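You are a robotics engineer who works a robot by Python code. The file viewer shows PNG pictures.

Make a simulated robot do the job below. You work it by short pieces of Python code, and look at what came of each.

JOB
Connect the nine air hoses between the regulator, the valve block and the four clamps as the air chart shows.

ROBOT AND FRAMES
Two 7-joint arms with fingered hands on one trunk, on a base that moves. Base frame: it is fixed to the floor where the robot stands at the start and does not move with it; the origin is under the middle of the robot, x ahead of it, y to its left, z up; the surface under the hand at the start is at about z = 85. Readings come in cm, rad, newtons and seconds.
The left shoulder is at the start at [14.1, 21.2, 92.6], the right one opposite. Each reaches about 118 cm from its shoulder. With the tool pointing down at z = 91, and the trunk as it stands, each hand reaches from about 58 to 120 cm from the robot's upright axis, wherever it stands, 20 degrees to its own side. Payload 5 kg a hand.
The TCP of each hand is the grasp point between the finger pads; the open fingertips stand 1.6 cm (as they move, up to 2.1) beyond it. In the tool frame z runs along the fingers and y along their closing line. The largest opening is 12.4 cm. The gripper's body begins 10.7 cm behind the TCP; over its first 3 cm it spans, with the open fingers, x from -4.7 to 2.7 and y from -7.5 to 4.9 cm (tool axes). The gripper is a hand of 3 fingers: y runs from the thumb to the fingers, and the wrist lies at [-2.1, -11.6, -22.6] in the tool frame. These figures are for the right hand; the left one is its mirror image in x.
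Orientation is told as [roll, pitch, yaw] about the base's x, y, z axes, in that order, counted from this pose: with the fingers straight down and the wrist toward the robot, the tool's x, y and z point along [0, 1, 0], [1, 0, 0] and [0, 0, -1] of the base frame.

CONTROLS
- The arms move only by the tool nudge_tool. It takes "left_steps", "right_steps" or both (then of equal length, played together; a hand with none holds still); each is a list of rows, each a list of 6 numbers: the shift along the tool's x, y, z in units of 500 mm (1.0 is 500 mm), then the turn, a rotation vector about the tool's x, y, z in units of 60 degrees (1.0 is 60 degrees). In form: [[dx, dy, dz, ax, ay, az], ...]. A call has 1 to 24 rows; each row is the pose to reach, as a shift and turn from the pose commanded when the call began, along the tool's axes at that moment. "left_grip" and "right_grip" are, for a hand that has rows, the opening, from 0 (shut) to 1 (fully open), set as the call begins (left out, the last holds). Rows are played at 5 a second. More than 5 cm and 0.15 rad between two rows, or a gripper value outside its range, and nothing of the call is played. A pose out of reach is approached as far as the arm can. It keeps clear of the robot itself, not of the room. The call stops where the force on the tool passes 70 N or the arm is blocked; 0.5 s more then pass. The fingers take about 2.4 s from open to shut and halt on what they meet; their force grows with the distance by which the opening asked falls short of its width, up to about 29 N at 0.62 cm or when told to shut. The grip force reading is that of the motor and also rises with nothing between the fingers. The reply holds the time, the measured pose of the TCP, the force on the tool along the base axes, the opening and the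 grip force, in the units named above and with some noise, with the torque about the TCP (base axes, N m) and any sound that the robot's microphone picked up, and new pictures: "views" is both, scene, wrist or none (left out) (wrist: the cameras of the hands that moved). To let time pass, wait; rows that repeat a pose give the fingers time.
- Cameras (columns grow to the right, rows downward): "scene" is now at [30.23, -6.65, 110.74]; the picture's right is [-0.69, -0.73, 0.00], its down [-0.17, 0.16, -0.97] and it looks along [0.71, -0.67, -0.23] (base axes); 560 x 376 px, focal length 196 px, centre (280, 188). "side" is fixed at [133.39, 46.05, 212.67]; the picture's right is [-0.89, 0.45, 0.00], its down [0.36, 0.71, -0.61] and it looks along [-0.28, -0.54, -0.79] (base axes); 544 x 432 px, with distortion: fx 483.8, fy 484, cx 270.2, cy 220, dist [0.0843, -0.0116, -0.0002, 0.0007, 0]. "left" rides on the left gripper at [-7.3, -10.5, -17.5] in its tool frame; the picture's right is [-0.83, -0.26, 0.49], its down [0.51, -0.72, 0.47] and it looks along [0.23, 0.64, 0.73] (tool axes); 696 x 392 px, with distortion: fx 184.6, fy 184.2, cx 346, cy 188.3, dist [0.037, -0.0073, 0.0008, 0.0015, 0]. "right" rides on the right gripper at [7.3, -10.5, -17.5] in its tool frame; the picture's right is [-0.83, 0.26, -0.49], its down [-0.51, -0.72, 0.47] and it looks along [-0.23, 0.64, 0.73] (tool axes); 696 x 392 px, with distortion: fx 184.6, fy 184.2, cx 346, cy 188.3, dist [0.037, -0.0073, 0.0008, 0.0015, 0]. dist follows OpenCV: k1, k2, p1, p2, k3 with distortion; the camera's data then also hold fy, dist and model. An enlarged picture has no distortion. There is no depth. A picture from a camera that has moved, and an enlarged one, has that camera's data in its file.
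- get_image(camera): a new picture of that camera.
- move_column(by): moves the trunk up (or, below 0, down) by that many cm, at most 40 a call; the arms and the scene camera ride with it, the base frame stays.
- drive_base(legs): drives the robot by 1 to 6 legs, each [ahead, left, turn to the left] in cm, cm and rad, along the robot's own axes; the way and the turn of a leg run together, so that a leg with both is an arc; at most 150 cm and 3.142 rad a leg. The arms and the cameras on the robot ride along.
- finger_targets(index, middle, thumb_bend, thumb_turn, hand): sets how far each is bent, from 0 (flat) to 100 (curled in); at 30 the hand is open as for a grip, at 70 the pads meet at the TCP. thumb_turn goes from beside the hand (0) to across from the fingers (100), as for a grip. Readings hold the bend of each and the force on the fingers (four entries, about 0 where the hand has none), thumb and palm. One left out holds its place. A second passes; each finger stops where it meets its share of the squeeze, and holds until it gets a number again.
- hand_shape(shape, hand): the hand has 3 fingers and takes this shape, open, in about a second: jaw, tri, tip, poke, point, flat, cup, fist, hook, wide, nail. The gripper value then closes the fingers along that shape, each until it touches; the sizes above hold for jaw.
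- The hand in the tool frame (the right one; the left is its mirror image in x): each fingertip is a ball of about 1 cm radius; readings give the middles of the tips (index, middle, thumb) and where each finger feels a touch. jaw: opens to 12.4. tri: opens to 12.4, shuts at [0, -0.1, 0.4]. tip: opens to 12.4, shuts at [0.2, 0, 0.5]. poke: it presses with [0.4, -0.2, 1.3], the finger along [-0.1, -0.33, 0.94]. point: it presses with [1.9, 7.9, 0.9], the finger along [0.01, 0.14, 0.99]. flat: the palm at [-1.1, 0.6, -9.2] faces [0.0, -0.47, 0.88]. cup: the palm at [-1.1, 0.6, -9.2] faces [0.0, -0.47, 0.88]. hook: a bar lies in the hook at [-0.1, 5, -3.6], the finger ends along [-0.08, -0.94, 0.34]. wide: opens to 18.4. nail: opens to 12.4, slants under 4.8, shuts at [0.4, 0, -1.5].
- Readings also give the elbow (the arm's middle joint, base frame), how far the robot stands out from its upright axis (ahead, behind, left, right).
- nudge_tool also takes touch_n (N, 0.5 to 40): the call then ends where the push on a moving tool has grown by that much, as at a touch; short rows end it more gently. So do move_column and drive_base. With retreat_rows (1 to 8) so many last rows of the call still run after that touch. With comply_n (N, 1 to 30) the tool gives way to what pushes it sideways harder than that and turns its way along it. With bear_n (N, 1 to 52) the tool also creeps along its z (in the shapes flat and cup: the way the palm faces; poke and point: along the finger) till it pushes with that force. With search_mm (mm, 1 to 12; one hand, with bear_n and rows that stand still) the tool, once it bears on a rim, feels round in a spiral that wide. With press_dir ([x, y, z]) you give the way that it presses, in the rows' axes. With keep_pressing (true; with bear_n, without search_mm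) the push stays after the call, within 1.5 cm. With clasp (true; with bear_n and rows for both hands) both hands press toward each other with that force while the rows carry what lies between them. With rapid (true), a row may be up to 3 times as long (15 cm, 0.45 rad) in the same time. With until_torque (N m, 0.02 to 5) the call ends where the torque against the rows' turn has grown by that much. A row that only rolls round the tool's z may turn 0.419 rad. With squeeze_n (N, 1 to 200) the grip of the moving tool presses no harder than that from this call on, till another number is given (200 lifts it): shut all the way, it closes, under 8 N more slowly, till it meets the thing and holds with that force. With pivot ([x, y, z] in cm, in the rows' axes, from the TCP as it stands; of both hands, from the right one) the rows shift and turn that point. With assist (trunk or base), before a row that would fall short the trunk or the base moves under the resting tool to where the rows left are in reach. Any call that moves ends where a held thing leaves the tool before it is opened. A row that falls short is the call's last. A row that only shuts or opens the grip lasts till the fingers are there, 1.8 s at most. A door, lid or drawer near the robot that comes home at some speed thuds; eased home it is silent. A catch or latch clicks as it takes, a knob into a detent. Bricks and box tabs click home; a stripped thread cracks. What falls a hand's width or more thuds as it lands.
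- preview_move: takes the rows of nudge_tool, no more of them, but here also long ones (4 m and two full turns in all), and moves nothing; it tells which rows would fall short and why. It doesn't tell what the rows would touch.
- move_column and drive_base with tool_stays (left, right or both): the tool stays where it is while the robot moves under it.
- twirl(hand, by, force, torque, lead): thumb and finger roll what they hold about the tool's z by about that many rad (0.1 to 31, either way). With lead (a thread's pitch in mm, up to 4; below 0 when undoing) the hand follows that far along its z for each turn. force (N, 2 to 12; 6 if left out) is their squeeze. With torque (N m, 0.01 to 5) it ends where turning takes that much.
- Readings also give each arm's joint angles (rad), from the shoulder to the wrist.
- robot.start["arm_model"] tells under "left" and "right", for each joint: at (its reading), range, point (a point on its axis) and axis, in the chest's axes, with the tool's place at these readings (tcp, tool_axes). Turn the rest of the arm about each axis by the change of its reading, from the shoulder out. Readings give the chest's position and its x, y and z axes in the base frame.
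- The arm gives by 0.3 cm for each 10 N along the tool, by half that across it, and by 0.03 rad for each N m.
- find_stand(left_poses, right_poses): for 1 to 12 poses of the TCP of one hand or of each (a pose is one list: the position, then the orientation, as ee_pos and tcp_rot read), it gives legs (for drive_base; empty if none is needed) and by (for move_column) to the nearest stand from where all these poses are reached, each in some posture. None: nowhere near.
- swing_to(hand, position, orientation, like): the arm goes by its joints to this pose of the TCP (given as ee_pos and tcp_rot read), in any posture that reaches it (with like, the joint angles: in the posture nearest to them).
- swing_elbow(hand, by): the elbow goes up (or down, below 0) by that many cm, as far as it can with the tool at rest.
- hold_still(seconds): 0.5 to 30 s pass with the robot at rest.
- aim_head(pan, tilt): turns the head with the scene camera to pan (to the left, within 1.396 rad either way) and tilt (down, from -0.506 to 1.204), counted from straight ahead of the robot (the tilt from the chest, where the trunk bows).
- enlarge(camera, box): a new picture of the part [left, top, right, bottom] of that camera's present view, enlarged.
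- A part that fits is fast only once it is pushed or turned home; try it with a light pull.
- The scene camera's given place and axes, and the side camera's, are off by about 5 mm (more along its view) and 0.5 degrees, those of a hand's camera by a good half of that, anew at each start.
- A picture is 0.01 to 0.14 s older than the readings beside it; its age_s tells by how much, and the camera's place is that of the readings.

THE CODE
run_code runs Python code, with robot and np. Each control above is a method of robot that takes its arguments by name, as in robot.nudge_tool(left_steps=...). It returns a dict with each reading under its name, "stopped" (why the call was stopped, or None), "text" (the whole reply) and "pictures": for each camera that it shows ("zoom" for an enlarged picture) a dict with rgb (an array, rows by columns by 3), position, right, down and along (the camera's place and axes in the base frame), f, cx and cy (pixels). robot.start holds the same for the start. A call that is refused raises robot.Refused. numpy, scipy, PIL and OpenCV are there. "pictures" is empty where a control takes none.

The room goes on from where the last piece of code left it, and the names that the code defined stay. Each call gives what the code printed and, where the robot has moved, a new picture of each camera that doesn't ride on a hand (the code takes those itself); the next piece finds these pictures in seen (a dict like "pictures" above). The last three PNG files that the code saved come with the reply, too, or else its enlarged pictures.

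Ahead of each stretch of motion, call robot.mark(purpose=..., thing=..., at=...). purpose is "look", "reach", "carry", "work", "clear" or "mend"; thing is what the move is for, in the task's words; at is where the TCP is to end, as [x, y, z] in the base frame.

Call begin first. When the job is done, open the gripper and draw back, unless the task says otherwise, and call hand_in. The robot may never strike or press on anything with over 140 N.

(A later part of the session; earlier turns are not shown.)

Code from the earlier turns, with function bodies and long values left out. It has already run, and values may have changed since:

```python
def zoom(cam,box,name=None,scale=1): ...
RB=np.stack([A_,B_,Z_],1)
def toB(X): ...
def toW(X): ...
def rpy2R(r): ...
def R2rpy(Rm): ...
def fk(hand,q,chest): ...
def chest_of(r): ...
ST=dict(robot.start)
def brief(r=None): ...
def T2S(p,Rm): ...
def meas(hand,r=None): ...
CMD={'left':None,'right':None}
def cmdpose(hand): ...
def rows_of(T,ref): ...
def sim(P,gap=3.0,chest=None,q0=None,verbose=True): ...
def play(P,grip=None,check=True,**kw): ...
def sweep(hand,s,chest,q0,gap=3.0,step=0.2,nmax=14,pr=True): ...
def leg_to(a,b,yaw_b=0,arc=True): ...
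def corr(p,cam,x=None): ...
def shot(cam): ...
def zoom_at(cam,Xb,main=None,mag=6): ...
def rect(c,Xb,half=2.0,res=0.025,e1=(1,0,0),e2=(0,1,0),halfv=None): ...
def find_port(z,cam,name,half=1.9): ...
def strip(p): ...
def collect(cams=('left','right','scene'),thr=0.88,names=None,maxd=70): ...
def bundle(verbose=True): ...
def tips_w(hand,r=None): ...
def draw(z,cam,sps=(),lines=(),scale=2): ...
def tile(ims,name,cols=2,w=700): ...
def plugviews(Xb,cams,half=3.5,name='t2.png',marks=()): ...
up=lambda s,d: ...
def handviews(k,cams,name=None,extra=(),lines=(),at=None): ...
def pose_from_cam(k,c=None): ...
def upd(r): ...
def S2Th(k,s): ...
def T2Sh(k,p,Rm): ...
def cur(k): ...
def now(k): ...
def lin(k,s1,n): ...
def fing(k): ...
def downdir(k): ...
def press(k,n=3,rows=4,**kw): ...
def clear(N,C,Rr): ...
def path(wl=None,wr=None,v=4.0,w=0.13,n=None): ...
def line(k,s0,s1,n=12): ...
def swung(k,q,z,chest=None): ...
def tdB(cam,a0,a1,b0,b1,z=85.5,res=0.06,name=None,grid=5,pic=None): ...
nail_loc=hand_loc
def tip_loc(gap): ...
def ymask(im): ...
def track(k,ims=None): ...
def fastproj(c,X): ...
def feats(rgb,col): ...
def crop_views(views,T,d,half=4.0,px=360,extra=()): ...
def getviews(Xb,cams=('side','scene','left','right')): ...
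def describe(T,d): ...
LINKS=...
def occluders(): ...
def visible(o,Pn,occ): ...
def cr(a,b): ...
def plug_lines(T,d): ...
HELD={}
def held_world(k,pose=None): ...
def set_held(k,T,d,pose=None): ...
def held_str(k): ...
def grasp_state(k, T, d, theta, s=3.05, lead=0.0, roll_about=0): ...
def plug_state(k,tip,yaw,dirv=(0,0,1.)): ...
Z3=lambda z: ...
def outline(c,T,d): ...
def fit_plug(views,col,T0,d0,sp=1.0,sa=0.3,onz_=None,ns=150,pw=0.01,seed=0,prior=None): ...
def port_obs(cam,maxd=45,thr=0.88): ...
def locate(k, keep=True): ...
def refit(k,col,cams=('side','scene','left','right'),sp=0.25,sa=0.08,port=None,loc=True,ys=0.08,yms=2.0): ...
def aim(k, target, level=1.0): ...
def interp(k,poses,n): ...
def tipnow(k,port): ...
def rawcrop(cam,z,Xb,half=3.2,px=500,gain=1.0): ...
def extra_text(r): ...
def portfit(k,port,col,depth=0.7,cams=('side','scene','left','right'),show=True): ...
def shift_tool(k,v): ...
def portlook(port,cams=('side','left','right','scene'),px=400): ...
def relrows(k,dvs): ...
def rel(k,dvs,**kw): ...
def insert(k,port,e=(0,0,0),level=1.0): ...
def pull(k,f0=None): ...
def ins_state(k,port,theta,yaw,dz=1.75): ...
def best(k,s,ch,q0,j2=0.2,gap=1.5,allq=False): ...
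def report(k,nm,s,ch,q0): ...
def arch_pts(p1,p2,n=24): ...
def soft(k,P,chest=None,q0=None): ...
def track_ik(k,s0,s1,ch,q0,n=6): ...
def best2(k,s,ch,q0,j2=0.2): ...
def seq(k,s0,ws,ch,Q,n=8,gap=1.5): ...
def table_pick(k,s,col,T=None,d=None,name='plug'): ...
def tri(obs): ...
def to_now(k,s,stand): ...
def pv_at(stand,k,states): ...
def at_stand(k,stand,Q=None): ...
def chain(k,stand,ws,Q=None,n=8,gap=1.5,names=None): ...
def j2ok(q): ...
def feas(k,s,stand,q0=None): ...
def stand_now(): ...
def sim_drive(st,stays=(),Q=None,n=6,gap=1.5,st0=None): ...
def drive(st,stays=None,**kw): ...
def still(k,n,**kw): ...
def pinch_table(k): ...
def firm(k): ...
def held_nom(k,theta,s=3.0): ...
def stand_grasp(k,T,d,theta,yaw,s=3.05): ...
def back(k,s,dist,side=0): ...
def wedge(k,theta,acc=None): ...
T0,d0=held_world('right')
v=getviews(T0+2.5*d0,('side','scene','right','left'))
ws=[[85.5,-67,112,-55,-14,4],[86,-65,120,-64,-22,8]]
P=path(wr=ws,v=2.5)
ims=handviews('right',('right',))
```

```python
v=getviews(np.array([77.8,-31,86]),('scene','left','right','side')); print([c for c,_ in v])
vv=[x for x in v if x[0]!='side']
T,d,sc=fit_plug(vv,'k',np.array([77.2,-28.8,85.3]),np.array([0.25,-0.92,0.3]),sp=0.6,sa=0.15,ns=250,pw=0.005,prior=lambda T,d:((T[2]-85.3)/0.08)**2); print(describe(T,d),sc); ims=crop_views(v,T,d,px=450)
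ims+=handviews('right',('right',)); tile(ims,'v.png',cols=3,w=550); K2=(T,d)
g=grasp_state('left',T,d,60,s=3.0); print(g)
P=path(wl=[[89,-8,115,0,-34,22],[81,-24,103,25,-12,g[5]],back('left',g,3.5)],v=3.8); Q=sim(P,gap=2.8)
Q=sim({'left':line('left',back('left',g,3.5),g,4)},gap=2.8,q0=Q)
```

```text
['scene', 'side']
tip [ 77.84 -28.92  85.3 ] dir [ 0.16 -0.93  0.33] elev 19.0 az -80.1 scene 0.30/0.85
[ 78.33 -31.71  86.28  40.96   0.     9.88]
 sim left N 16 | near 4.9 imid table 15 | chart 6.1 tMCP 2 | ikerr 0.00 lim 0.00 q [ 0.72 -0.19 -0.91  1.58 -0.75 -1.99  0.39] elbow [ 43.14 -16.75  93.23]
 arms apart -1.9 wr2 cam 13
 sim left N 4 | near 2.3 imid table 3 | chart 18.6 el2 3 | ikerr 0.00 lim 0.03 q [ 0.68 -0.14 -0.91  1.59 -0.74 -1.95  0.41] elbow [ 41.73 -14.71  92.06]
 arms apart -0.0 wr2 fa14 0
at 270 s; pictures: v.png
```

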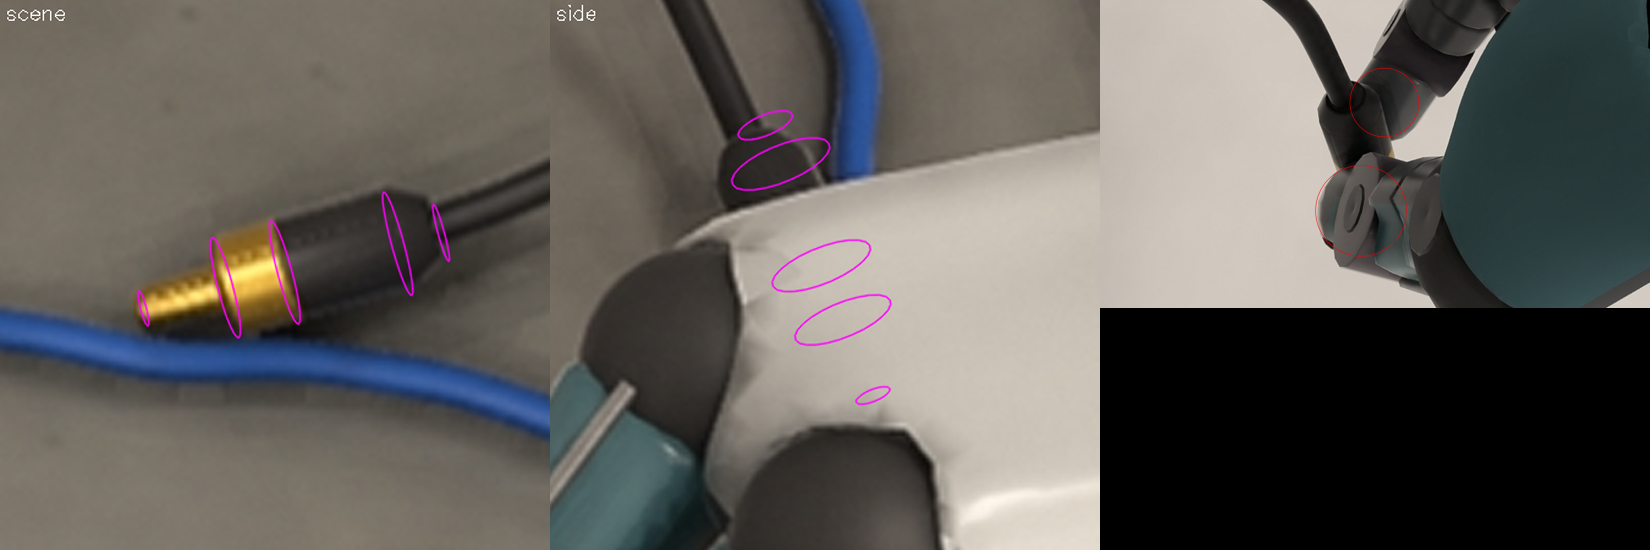

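```python
print(ST['right_torque'],ST['left_torque'])
HB={'right':[290,195,406,260],'left':[290,195,406,260]}
z0=np.asarray(zoom('right',HB['right'])['rgb']).astype(np.uint8)
r=upd(robot.hold_still(seconds=1.0)); print(r['text'][:1500])
z1=np.asarray(zoom('right',HB['right'])['rgb']).astype(np.uint8)
tile([z0,z1],'v.png',cols=2,w=696)
```

```text
[-0.02, 0.03, 0.0] [-0.03, -0.02, -0.01]
time: 271.0
left_ee_pos: [93.02, -19.51, 116.53]
left_tcp_rot: [-0.096, -0.786, 0.164]
left_wrist_force: [-0.1, 0.1, 0.1]
left_mean force: [-0.01, -0.09, -0.04]
left_torque: [0.02, -0.02, 0.01]
left_finger_gap: 2.53
left_grip_force: 0.0
left_shape: tip
left_bend: [60.0, 93.0, 62.0, 100.0]
left_finger forces: [0.0, 0.0, 0.0, 0.1, 0.1, 0.0]
left_fingertips: [[-0.19, 2.36, 0.45], [1.27, -0.43, -5.69], [0.01, -2.46, 0.46]]
left_joint angles: [0.766, 0.606, -0.372, 2.068, -0.199, -1.196, 0.892]
left_elbow: [43.43, 8.38, 100.52]
right_ee_pos: [63.21, -87.08, 120.28]
right_tcp_rot: [-1.116, -0.379, -0.159]
right_wrist_force: [-0.4, 0.6, 0.2]
right_mean force: [-0.1, 0.06, -0.34]
right_torque: [-0.02, 0.01, 0.01]
right_finger_gap: 1.0
right_grip_force: 12.8
right_shape: tip
right_bend: [67.0, 100.0, 66.0, 100.0]
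right_finger forces: [10.6, 0.1, 0.0, 0.0, 9.8, 0.0]
right_fingertips: [[0.34, 1.34, 0.48], [-1.29, -0.21, -7.11], [0.13, -1.61, 0.38]]
right_touch: [[0.36, 0.6, 0.47], -, [0.3, -0.85, 0.48]]
right_joint angles: [0.644, 0.483, -0.211, 2.293, -0.607, -1.606, -0.267]
right_elbow: [23.37, -79.26, 95.56]
trunk travel left (down, up): [-52.5, 3.9]
robot x, y, heading: [9.38, -33.08, -0.194]
stands out: [83.1, 26.0, 56.6, 51.3]
chest position: [10.86, -33.44, 134.68]
chest axes: [[0.9467, -0.1826, -0.2654], [0.1894, 0.9819, 0.0], [0.2606, -0.0503, 0.9641]]
head pan, tilt: [0.0, 0.798]
at 271 s; pictures: scene, side, v.png
```

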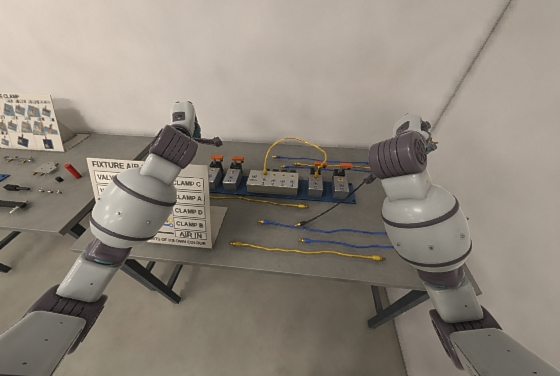

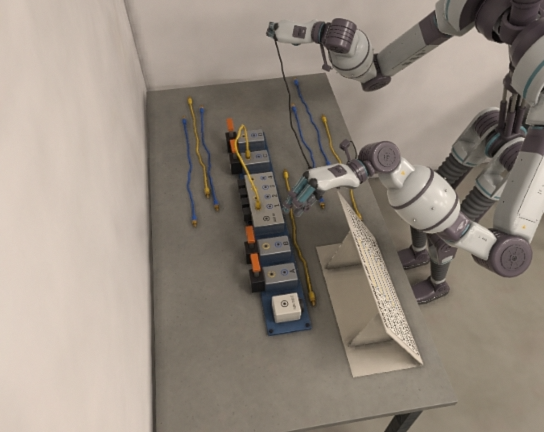

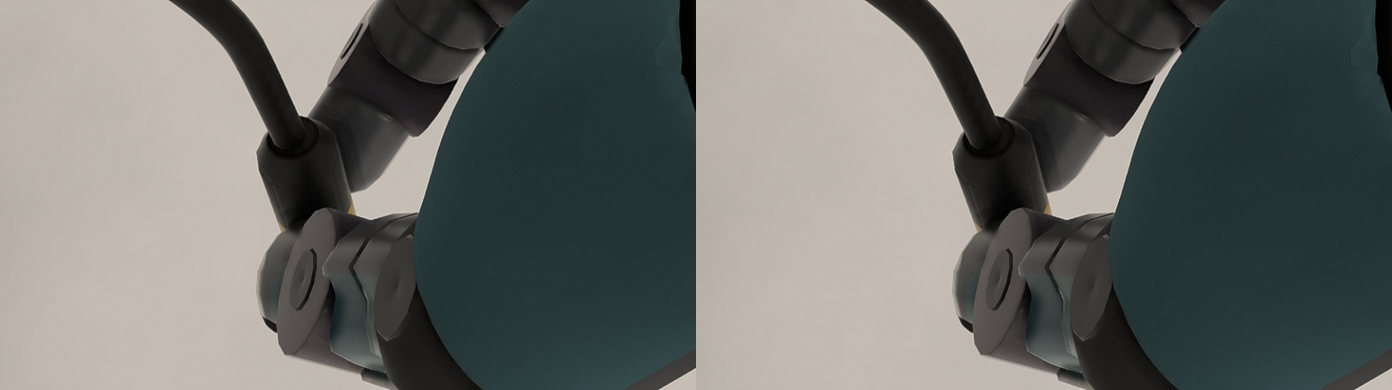

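```python
def both(PR=None,PL=None,Q=None,gap=2.8):
    P={}
    if PR is not None: P['right']=PR
    if PL is not None: P['left']=PL
    return sim(P,gap=gap,q0=Q)
for rp in ([82,-43,131.5,-68,-25,10],[84,-42,131.5,-68,-25,30],[84,-44,131,-62,-35,20]):
    print('== right',rp)
    Q=both(PR=line('right',cur('right'),rp,10),gap=1)
    for yaw in (-10,20):
        g=stand_grasp('left',np.array([78.5,-30.5,85.05]),np.array([0.03,-0.2,0.98]),75,yaw)
        P=path(wl=[[89,-6,115,-4,-34,22],[81,-19,103,-10,-12,g[5]],back('left',g,4,1.5),g],v=3.8); print(np.round(g)); sim(P,gap=2.8,q0=Q)
```

```text
== right [82, -43, 131.5, -68, -25, 10]
 sim right N 10 | near 5.8 el2 table 5 | chart 29.5 cam 9 | ikerr 0.00 lim 0.10 q [ 1.01  0.16 -0.63  2.25 -1.   -1.91 -0.48] elbow [ 58.9  -51.5  100.88]
 arms apart 17.5 cam cam 9
[ 79. -31.  88.  -4.   4.  -9.]
 sim left N 20 | near 4.7 imid table 19 | chart 6.0 tMCP 2 | ikerr 0.00 lim 0.24 q [ 0.74  0.26 -0.81  1.96  0.25 -1.56  0.67] elbow [42.35  4.51 93.53]
 arms apart -1.0 cam fa19 15
[ 79. -31.  88.  -4.  -2.  20.]
 sim left N 16 | near 5.1 imid table 15 | chart 5.8 tMCP 2 | ikerr 0.00 lim 0.17 q [ 0.63  0.11 -0.81  1.97 -0.22 -1.74  1.  ] elbow [38.88 -2.69 90.38]
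 arms apart -5.4 wr1 fa19 12
== right [84, -42, 131.5, -68, -25, 30]
 sim right N 10 | near 5.9 el2 table 7 | chart 34.7 cam 9 | ikerr 0.00 lim 0.12 q [ 0.94  0.24 -0.54  2.39 -0.63 -1.73 -0.47] elbow [ 56.87 -55.81  99.39]
 arms apart 23.2 cam cam 9
[ 79. -31.  88.  -4.   4.  -9.]
 sim left N 20 | near 4.7 imid table 19 | chart 6.0 tMCP 2 | ikerr 0.00 lim 0.24 q [ 0.74  0.26 -0.81  1.96  0.25 -1.56  0.67] elbow [42.35  4.51 93.53]
 arms apart 3.3 cam fa19 16
[ 79. -31.  88.  -4.  -2.  20.]
 sim left N 16 | near 5.1 imid table 15 | chart 5.8 tMCP 2 | ikerr 0.00 lim 0.17 q [ 0.63  0.11 -0.81  1.97 -0.22 -1.74  1.  ] elbow [38.88 -2.69 90.38]
 arms apart -0.7 wr1 fa19 12
== right [84, -44, 131, -62, -35, 20]
 sim right N 10 | near 5.5 el2 table 8 | chart 32.8 cam 9 | ikerr 0.00 lim 0.14 q [ 0.89  0.22 -0.52  2.37 -0.79 -1.69 -0.3 ] elbow [ 55.24 -54.99  97.81]
 arms apart 21.3 cam cam 9
[ 79. -31.  88.  -4.   4.  -9.]
 sim left N 20 | near 4.7 imid table 19 | chart 6.0 tMCP 2 | ikerr 0.00 lim 0.24 q [ 0.74  0.26 -0.81  1.96  0.25 -1.56  0.67] elbow [42.35  4.51 93.53]
 arms apart 2.4 cam fa19 16
[ 79. -31.  88.  -4.  -2.  20.]
 sim left N 16 | near 5.1 imid table 15 | chart 5.8 tMCP 2 | ikerr 0.00 lim 0.17 q [ 0.63  0.11 -0.81  1.97 -0.22 -1.74  1.  ] elbow [38.88 -2.69 90.38]
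 arms apart -1.8 wr1 fa19 13
at 271 s; pictures: none, as the robot has not moved
```

```python
robot.mark(purpose='reach',thing='black hose, other plug',at=toW([78.5,-30,88]).tolist())
r=upd(robot.hand_shape(shape='tri',hand='left')); print(ST['left_fingertips'],ST['left_bend'],ST['left_finger_gap'])
P=path(wl=[[91,0,116,-5,-40,20],[86,-8,114,-5,-28,10]],wr=[[86,-55,127.5,-67,-22,20],[85.5,-42,132.3,-69,-22,35]],v=2.6); Q=sim(P,gap=6)
robot.mark(purpose='carry',thing='black hose',at=P['right'][-1][0].tolist())
r=play(P,grip={'left':0.24}); brief(); fing('right'); print(ST['left_fingertips'],ST['left_bend'],ST['left_finger_gap'])
ims=handviews('right',('right',))+handviews('left',('left','side')); ims.append(np.asarray(zoom('scene',[240,170,360,260])['rgb']).astype(np.uint8)); ims.append(np.asarray(zoom('side',[260,110,360,210])['rgb']).astype(np.uint8)); tile(ims,'v.png',cols=3,w=620)
```

```text
[[-1.23, 6.63, 0.46], [1.31, 6.68, 0.5], [-0.08, -7.02, 0.26]] [32.0, 33.0, 34.0, 98.0] 11.52
 sim left N 12 | near 4.8 tMCP CHART 4 | chart 4.8 tMCP 4 | ikerr 0.00 lim 0.24 q [ 0.82  0.52 -0.47  2.28  0.12 -1.51  0.76] elbow [42.14 17.44 99.78]
 sim right N 12 | near 6.6 el2 table 7 | chart 36.4 cam 11 | ikerr 0.00 lim 0.13 q [ 0.97  0.27 -0.5   2.38 -0.49 -1.71 -0.51] elbow [ 57.71 -57.25 100.49]
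 arms apart 10.6 cam cam 11
STOPPED stopped in row 12 (right hand): the held thing left the tool; the commanded pose is now the measured one
t 275.3 stopped stopped in row 12 (right hand): the held thing left the tool; the commanded pose is now the measured one base [9.38, -33.08, -0.194] chest [10.84, -33.52, 134.67] bow 15.2
  left tcpB [ 85.94  -7.69 114.55] F [-0.4, -0.2, -0.5] gap 3.18 grip 0.1 elbowB [42.1  17.35 99.76] q [ 0.81  0.52 -0.46  2.27  0.12 -1.51  0.74]
  right tcpB [ 85.57 -42.24 132.25] F [0.5, -0.1, 0.5] gap 0.01 grip 4.4 elbowB [ 57.31 -57.8  100.33] q [ 0.96  0.28 -0.5   2.38 -0.5  -1.71 -0.49]
right S [ 85.79 -42.53 131.93 -69.04 -22.23  34.36] gap 0.01 grip 4.4 tips [0.39, 0.93, 0.58] [0.04, -1.06, 0.4] ff 0.0 0.1 touch None F [0.5, -0.1, 0.5]
[[-1.22, 2.48, 0.49], [1.16, 2.45, 0.47], [-0.02, -2.58, 0.33]] [60.0, 60.0, 59.0, 100.0] 3.18
at 278 s; pictures: scene, side, v.png
```

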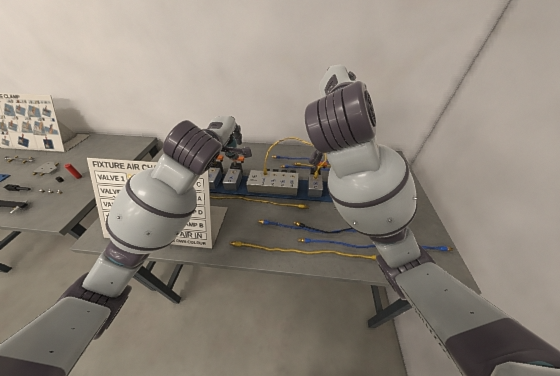

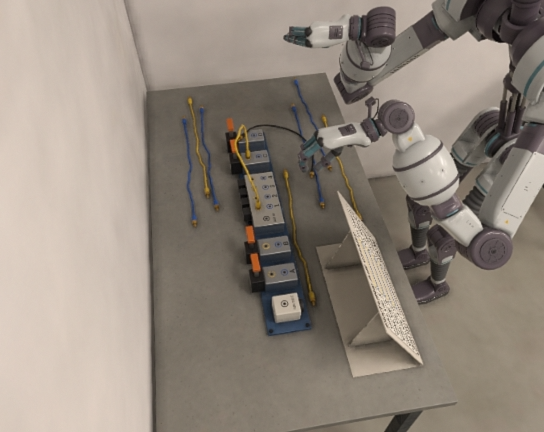

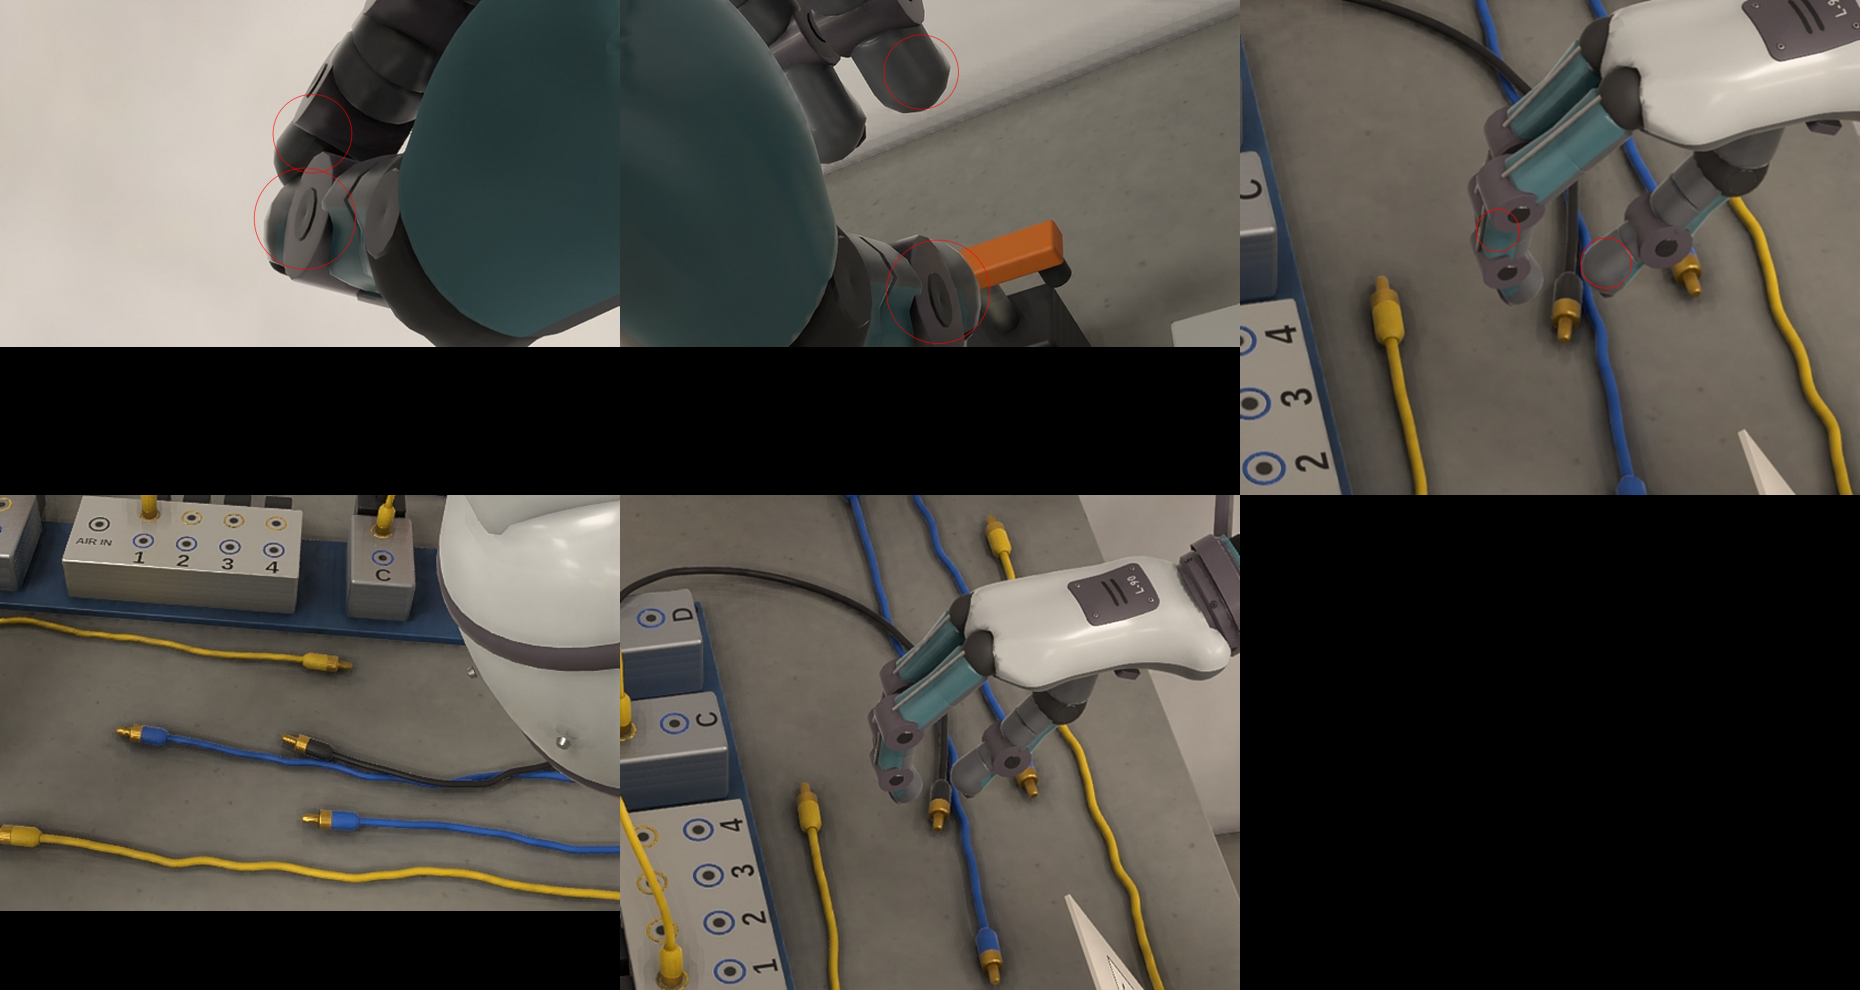

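```python
ims=[np.asarray(zoom('side',[215,110,295,170])['rgb']).astype(np.uint8), tdB('side',66,110,-62,-20,z=88,res=0.05,grid=2)]
ims+=[np.asarray(zoom('right',[0,100,348,392])['rgb']).astype(np.uint8),np.asarray(shot('left')['rgb']).astype(np.uint8)]
tile(ims,'v.png',cols=2,w=900)
```

```text
at 282 s; pictures: v.png
```

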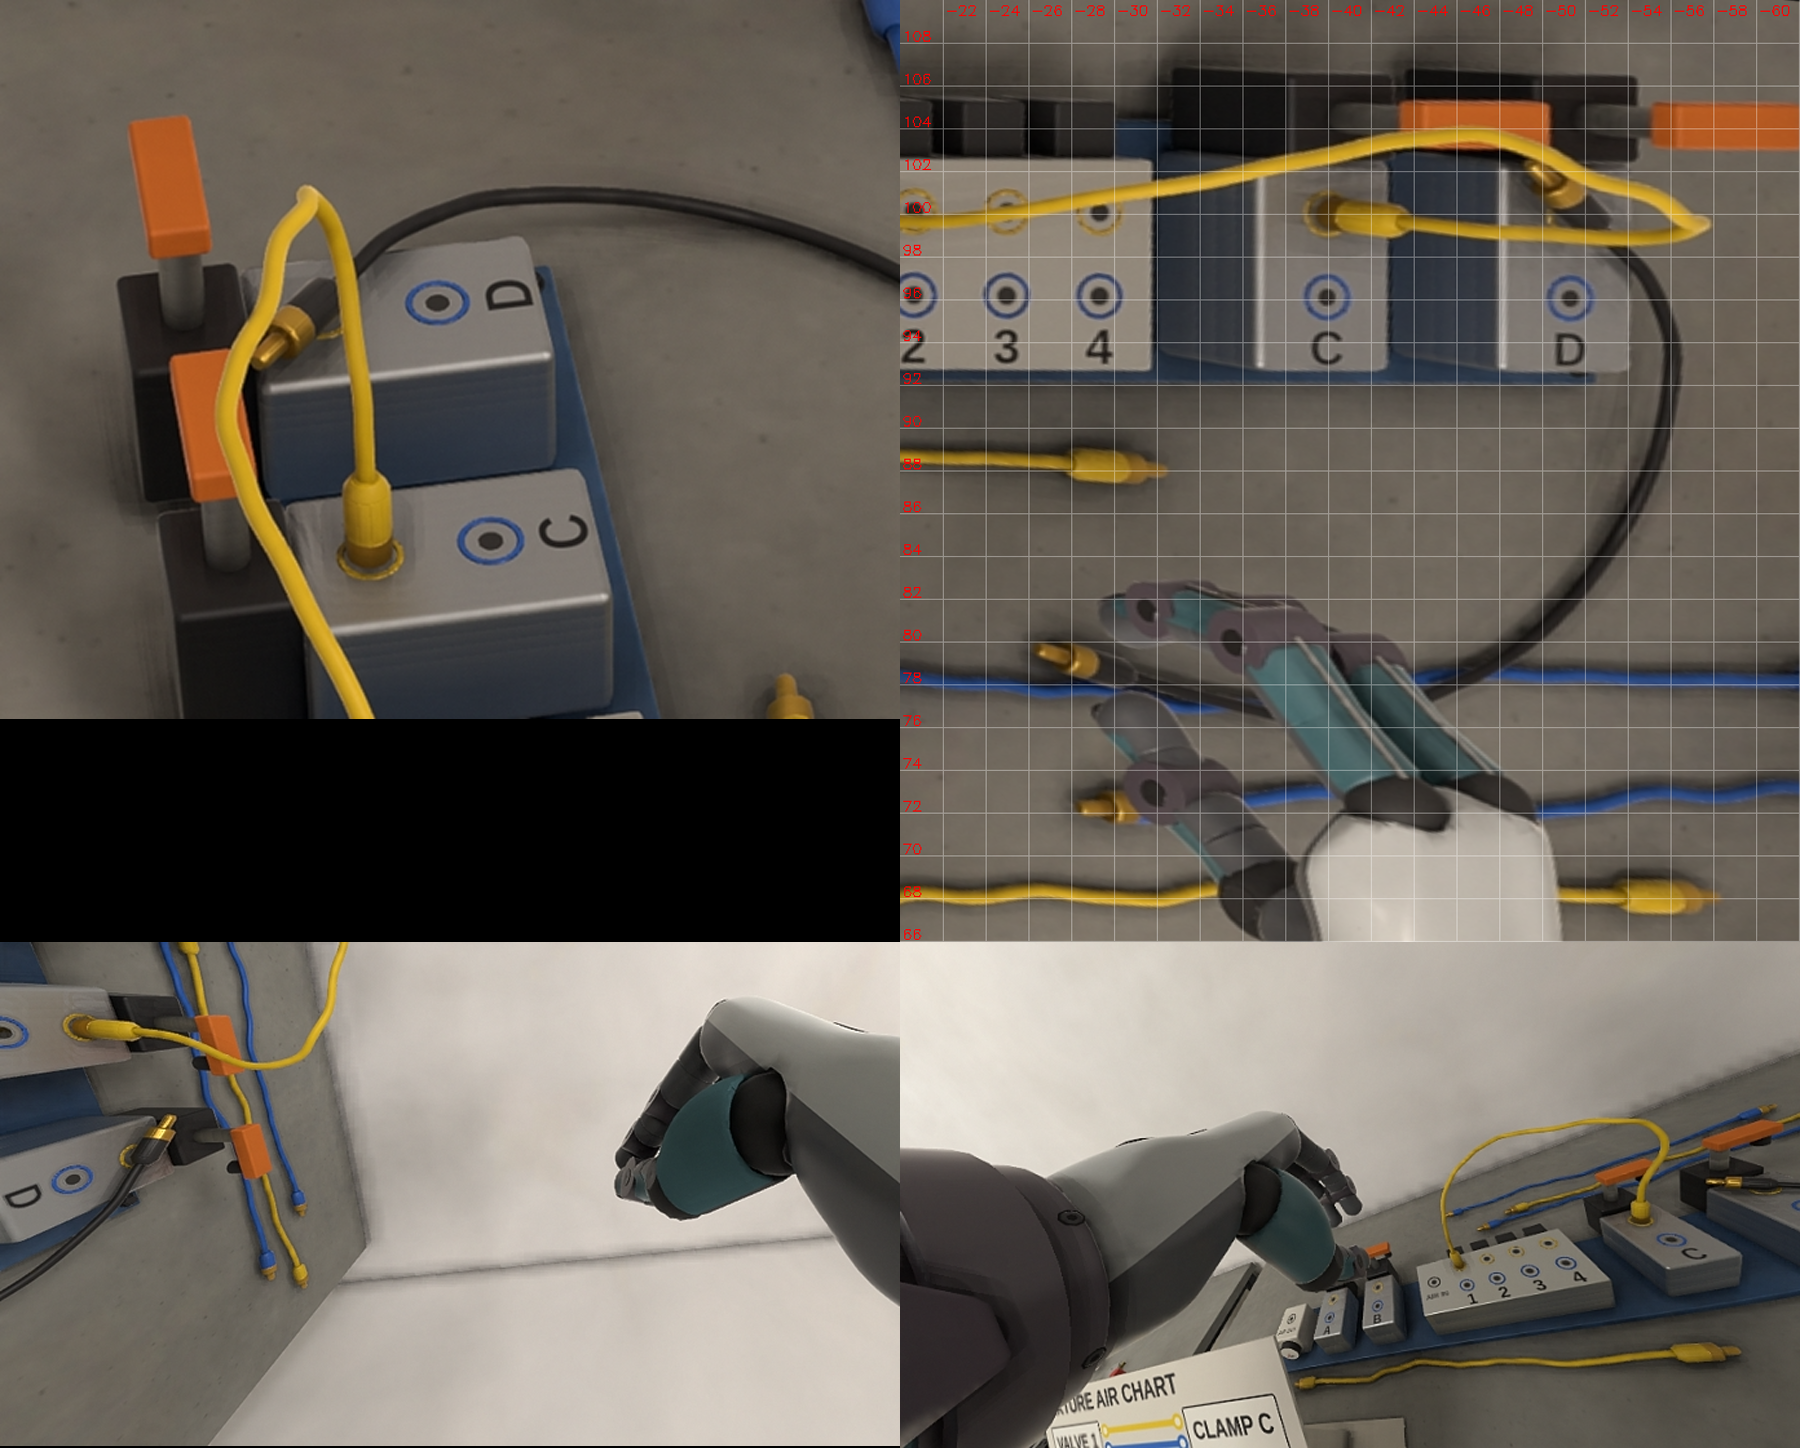

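```python
print(LINKS)
CTS={'tip':np.array([0.15,-0.1,0.45]),'nail':np.array([0.35,-0.1,-1.5]),'tri':np.array([0.0,0.27,0.42])}
SH={'left':'tri','right':'tip'}
def ctv(k): return CTS[SH[k]]*np.array([1 if k=='right' else -1,1,1])
def S2Th(k,s):
    Rm=RB@rpy2R(np.radians(s[3:])); return toW(s[:3])-Rm@ctv(k),Rm
def T2Sh(k,p,Rm): return np.r_[toB(p+Rm@ctv(k)),np.degrees(R2rpy(RB.T@Rm))]
def tri_loc(gap):
    o=max(0,(gap-0.77)/2); L={n:(list(c),r) for n,c,r in tip_loc(gap+0.13)}
    for n,x,y in (('tip',1.2,1.27+o),('DIP',1.2,2.2+o*.8),('imid',1.2,3.1+o*.7),('PIP',1.2,4.0+o*.6),('prox',1.2,3.9+o*.3)): L[n][0][0]=x; L[n][0][1]=y
    L['ttip'][0][1]=-1.38-o
    for n,m,x in (('mtip','tip',-1.17),('mDIP','DIP',-1.3),('mmid','imid',-1.45),('mPIP','PIP',-1.6),('mprox','prox',-1.9)): L[n]=([x]+L[m][0][1:],L[m][1])
    return [(n,c,r) for n,(c,r) in L.items()]
LOC={'tip':tip_loc,'nail':nail_loc,'tri':tri_loc}
def arm_model(hand,q,chest,gap=3.0):
    p,Rm,pts,axs=fk(hand,q,chest); sx=1 if hand=='right' else -1
    sh,el,wr=pts[1],pts[3],pts[5]; gap=gap[hand] if isinstance(gap,dict) else gap
    hl=LOC[SH[hand]](gap); N=[x[0] for x in hl]; C=[p+Rm@np.array([sx*x[1][0],x[1][1],x[1][2]]) for x in hl]; Rr=[x[2] for x in hl]
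    u=-axs[4] if (wr-el)@axs[4]<0 else axs[4]
    for n,c,r in (('wr1',wr+axs[5]*2,5.3),('wr2',wr-axs[5]*2,5.3),('fa8',wr-u*8,5.2),('fa14',wr-u*15,8.2),('fa19',wr-u*19,8.2),('fa26',wr-u*27,5.5),('fa33',wr-u*34,6.3),('el1',el+axs[3]*2.5,7.5),('el2',el-axs[3]*2.5,7.5),('ua1',0.3*sh+0.7*el,7),('ua2',0.6*sh+0.4*el,7.5)):
        N.append(n);C.append(c);Rr.append(r)
    return N,toB(np.array(C)),np.array(Rr)
def occluders():
    Cs=[];Rs=[]
    for k in('left','right'):
        g=max(0.8,ST[k+'_finger_gap']); N,C,Rr=arm_model(k,ST[k+'_joint angles'],chest_of(ST),g)
        p,Rm=meas(k); sx=1 if k=='right' else -1
        for i,(nm,c,r) in enumerate(LOC[SH[k]](g)): C[i]=toB(p+Rm@np.array([sx*c[0],c[1],c[2]]))
        keep=[i for i,n in enumerate(N) if n not in('cam','stalk')]
        Cs+=list(C[keep]); Rs+=list(Rr[keep]*np.where(Rr[keep]>2,0.85,1))
        for a,b in LINKS:
            i,j=N.index(a),N.index(b)
            for u in(0.25,0.5,0.75): Cs.append(C[i]*(1-u)+C[j]*u); Rs.append(Rr[i]*(1-u)+Rr[j]*u)
    return toW(np.array(Cs)),np.array(Rs)
def held_str(k):
    t,d=HELD[k]; sx=1 if k=='right' else -1; c=ctv(k); s=(c-t)@d; o=t+s*d-c
    return 'in hand: theta %.1f yawmis %.1f pinch at %.2f offset %s'%(np.degrees(np.arctan2(-d[2],sx*d[0])),np.degrees(np.arcsin(d[1])),s,o)
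def held_nom(k,theta,s=3.0):
    sx=1 if k=='right' else -1; d=np.array([sx*np.cos(np.radians(theta)),0,-np.sin(np.radians(theta))]); HELD[k]=(ctv(k)-s*d,d)
def plug_state(k,tip,yaw,dirv=(0,0,1.)):
    t,dt=HELD[k]; d=np.array(dirv,float); d/=np.linalg.norm(d)
    y=np.array([np.cos(np.radians(yaw)),np.sin(np.radians(yaw)),0]); y-=(y@d)*d; y/=np.linalg.norm(y)
    yt=np.array([0,1.,0])-dt[1]*dt; yt/=np.linalg.norm(yt)
    Rm=np.stack([d,y,np.cross(d,y)],1)@np.stack([dt,yt,np.cross(dt,yt)],1).T
    s=np.r_[np.array(tip)+Rm@(ctv(k)-t),np.degrees(R2rpy(Rm))]; s[5]+=360*np.round((yaw-s[5])/360); return s
def shape(k,name):
    r=upd(robot.hand_shape(shape=name,hand=k)); SH[k]=name; return r
CT=np.array([0,0.27,0.42])
def hose_curve(pic,cam,col,z):
    # mask of the hose on the plane z, as board points
    pass
sa=shot('side'); sr=shot('right')
i1=tdB('side',72,100,-62,-40,z=86,res=0.03,grid=2); i2=tdB('right',72,100,-62,-40,z=86,res=0.03,grid=2,pic=sr); i3=tdB('left',72,100,-62,-40,z=86,res=0.03,grid=2,pic=shot('left'))
tile([i1,i2,i3],'v.png',cols=3,w=620)
```

```text
[('tip', 'DIP'), ('DIP', 'imid'), ('imid', 'PIP'), ('PIP', 'prox'), ('prox', 'MCP'), ('ttip', 'tIP'), ('tIP', 'tprox'), ('tprox', 'tMCP'), ('tMCP', 'thenar'), ('mPIP', 'mDIP'), ('mDIP', 'mtip'), ('mPIP', 'mMCP')]
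at 285 s; pictures: v.png
```

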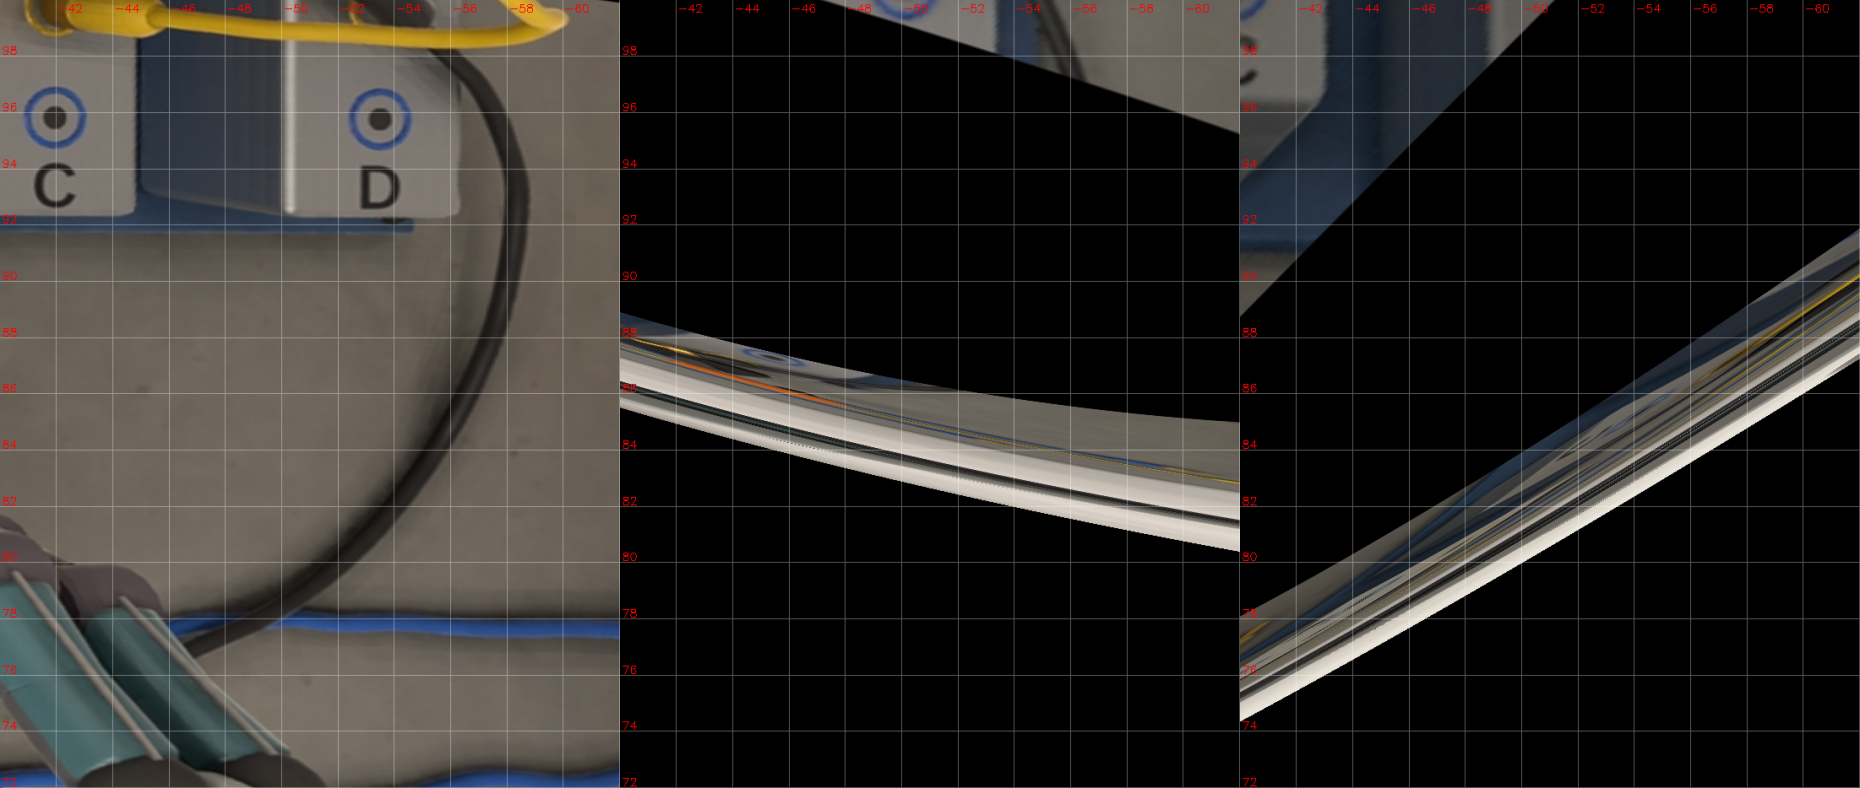

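```python
SH['right']='nail'; CMD['right']=None
P=path(wr=[[84,-50,112,-28,-14,42],[82.3,-53.3,95,-2,-3,48],[82.3,-53.3,90,0,-2,50]],v=4.0); Q=sim(P,gap=2.2)
print(robot.preview_move(right_steps=rows_of(P['right'],cmdpose('right')))['text'][:100])
```

```text
sim right N 14 | near 5.5 imid table 13 | chart 36.9 cam 0 | ikerr 0.00 lim 0.09 q [ 0.43  0.35  0.18  1.92  0.84 -1.61 -0.67] elbow [ 36.89 -65.33  90.54]
 arms apart 11.7 cam cam 0
every row is in reach
right fingertips at the last pose, as now bent (base frame): [[63.4, -74.3, 88
at 288 s; pictures: scene, side
```

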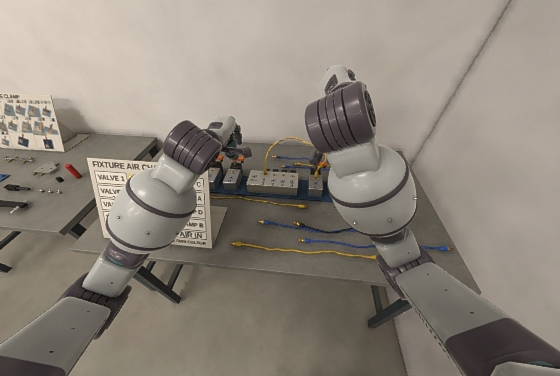

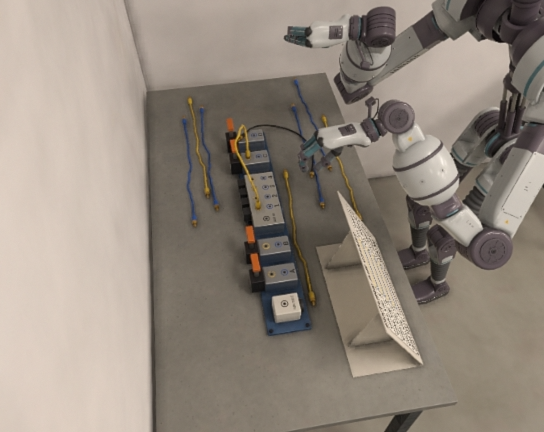

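```python
robot.mark(purpose='mend',thing='black hose, by its middle',at=P['right'][-1][0].tolist())
shape('right','nail')
r=play(P,grip={'right':0.17}); brief(); fing('right')
ims=handviews('right',('side','right'),at=np.array([82.3,-53.3,87.5]))
ims+=[tdB('side',76,90,-60,-46,z=86.3,res=0.02,grid=1),tdB('right',76,90,-60,-46,z=86.3,res=0.02,grid=1)]
tile(ims,'v.png',cols=2,w=700)
```

```text
t 292.5 stopped None base [9.38, -33.08, -0.194] chest [10.83, -33.5, 134.7] bow 15.1
  left tcpB [ 85.94  -7.67 114.56] F [-1.3, 1.0, 0.7] gap 3.17 grip 0.1 elbowB [42.17 17.61 99.72] q [ 0.81  0.52 -0.46  2.27  0.12 -1.51  0.74]
  right tcpB [ 82.33 -53.05  88.56] F [-0.1, -0.5, 0.2] gap 1.99 grip 0.0 elbowB [ 36.91 -64.98  90.33] q [ 0.43  0.33  0.18  1.92  0.83 -1.62 -0.67]
right S [ 81.97 -52.95  90.06   0.46  -2.06  49.78] gap 1.99 grip 0.0 tips [0.49, 1.98, -1.4] [0.31, -2.18, -1.52] ff 0.0 0.0 touch None F [-0.1, -0.5, 0.2]
at 292 s; pictures: scene, side, v.png
```

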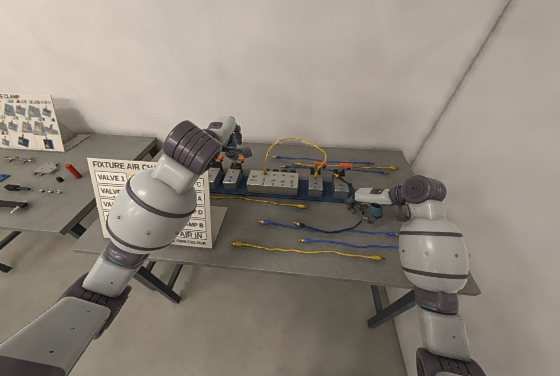

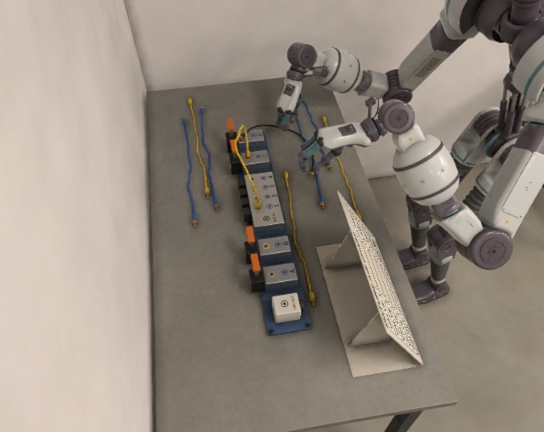

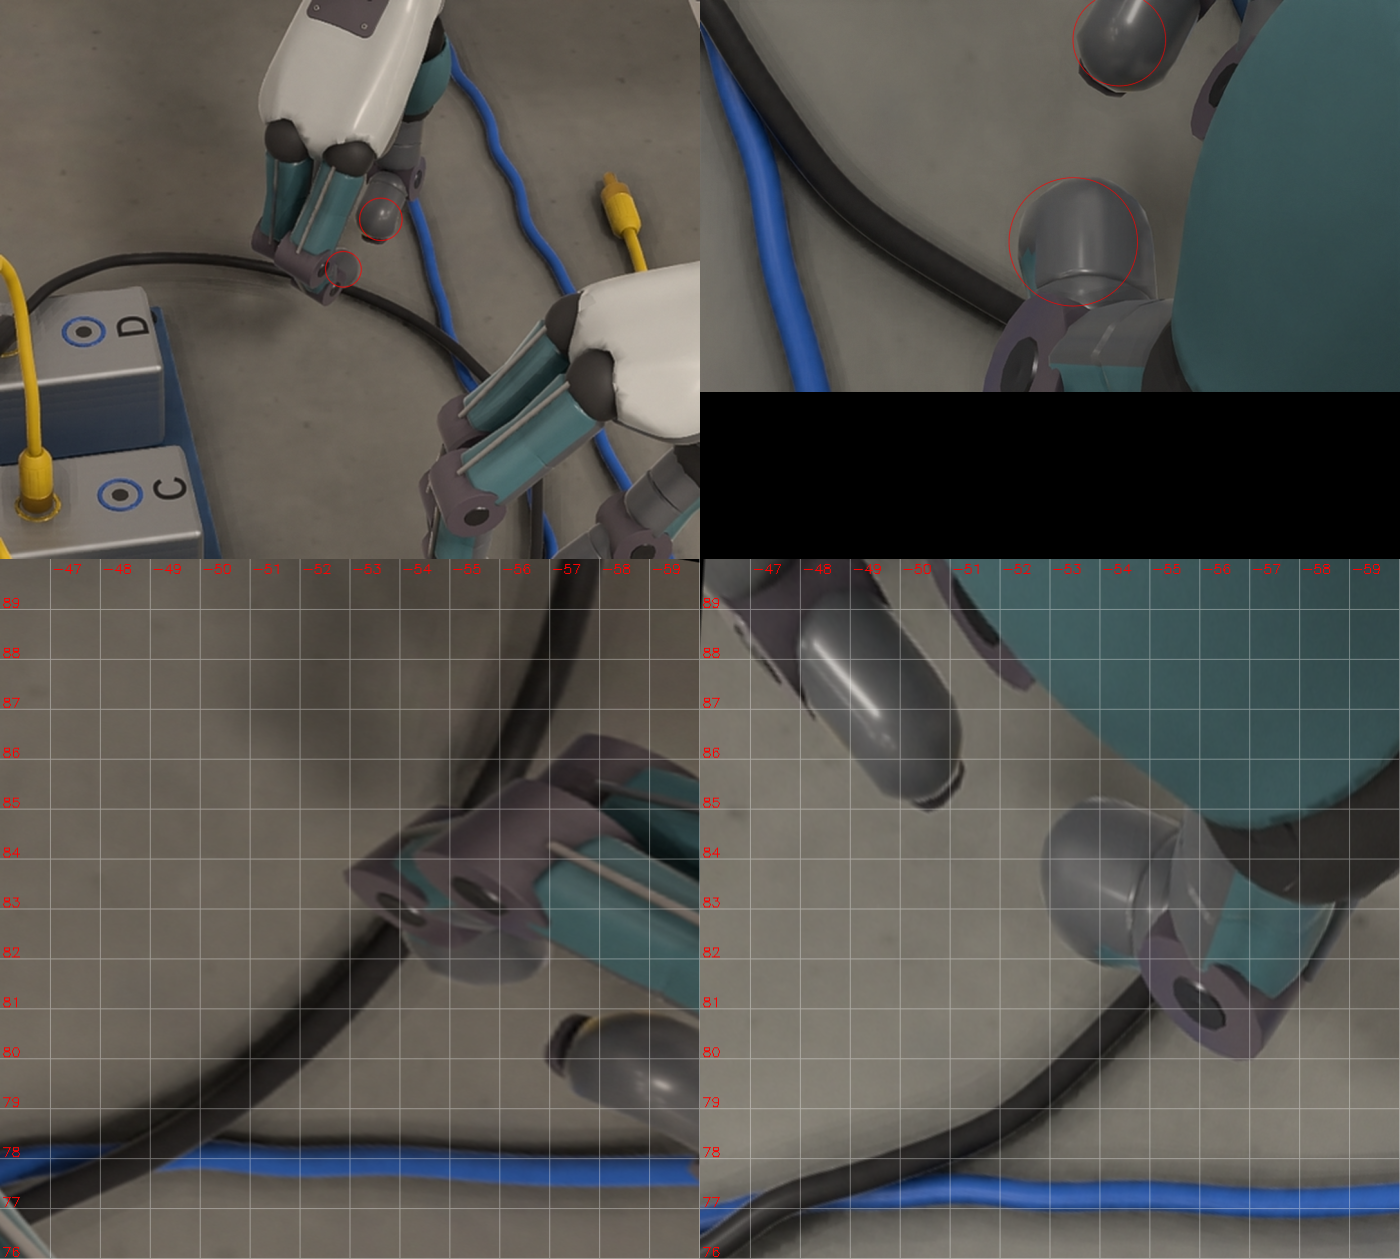

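```python
s=cur('right'); dn=s-now('right'); s=np.array([82.8,-55.25,86.4,0,-2,52])+np.r_[dn[:2]*0.5,0,0,0,0]
r=play({'right':interp('right',[S2Th('right',up(s,1.2)),S2Th('right',s)],[2,2])},grip={'right':0.16}); fing('right')
r=press('right',n=3); fing('right'); ims=handviews('right',('side','right'))
r=press('right',n=3,rows=4,right_grip=0,squeeze_n=5); fing('right'); ims+=handviews('right',('side','right'))
r=rel('right',[Z3(0.8),Z3(1.6),Z3(2.4)]); fing('right'); ims+=handviews('right',('side','right'))
tile(ims,'v.png',cols=2,w=700)
```

```text
right S [ 82.66 -55.06  86.58   0.4   -2.01  52.13] gap 2.0 grip 0.1 tips [0.49, 1.98, -1.4] [0.31, -2.18, -1.52] ff 0.0 0.0 touch None F [-1.0, 0.0, 0.6]
right S [ 82.76 -55.1   86.1    0.4   -2.01  52.13] gap 2.0 grip 0.2 tips [0.49, 1.98, -1.4] [0.31, -2.18, -1.52] ff 0.0 0.0 touch None F [0.07, 0.14, -0.04]
right S [ 82.75 -55.08  86.1    0.46  -2.06  52.01] gap 0.0 grip 5.0 tips [0.61, 0.76, -1.4] [0.35, -1.15, -1.62] ff 1.5 0.0 touch [[1.03, 0.15, -0.33], None, None] F [0.02, 0.33, 3.11]
right S [ 82.7  -55.02  88.44   0.4   -1.95  52.01] gap 0.0 grip 4.7 tips [0.61, 0.76, -1.4] [0.21, -1.18, -1.5] ff 0.0 0.0 touch None F [0.6, -0.4, -0.3]
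at 298 s; pictures: scene, side, v.png
```

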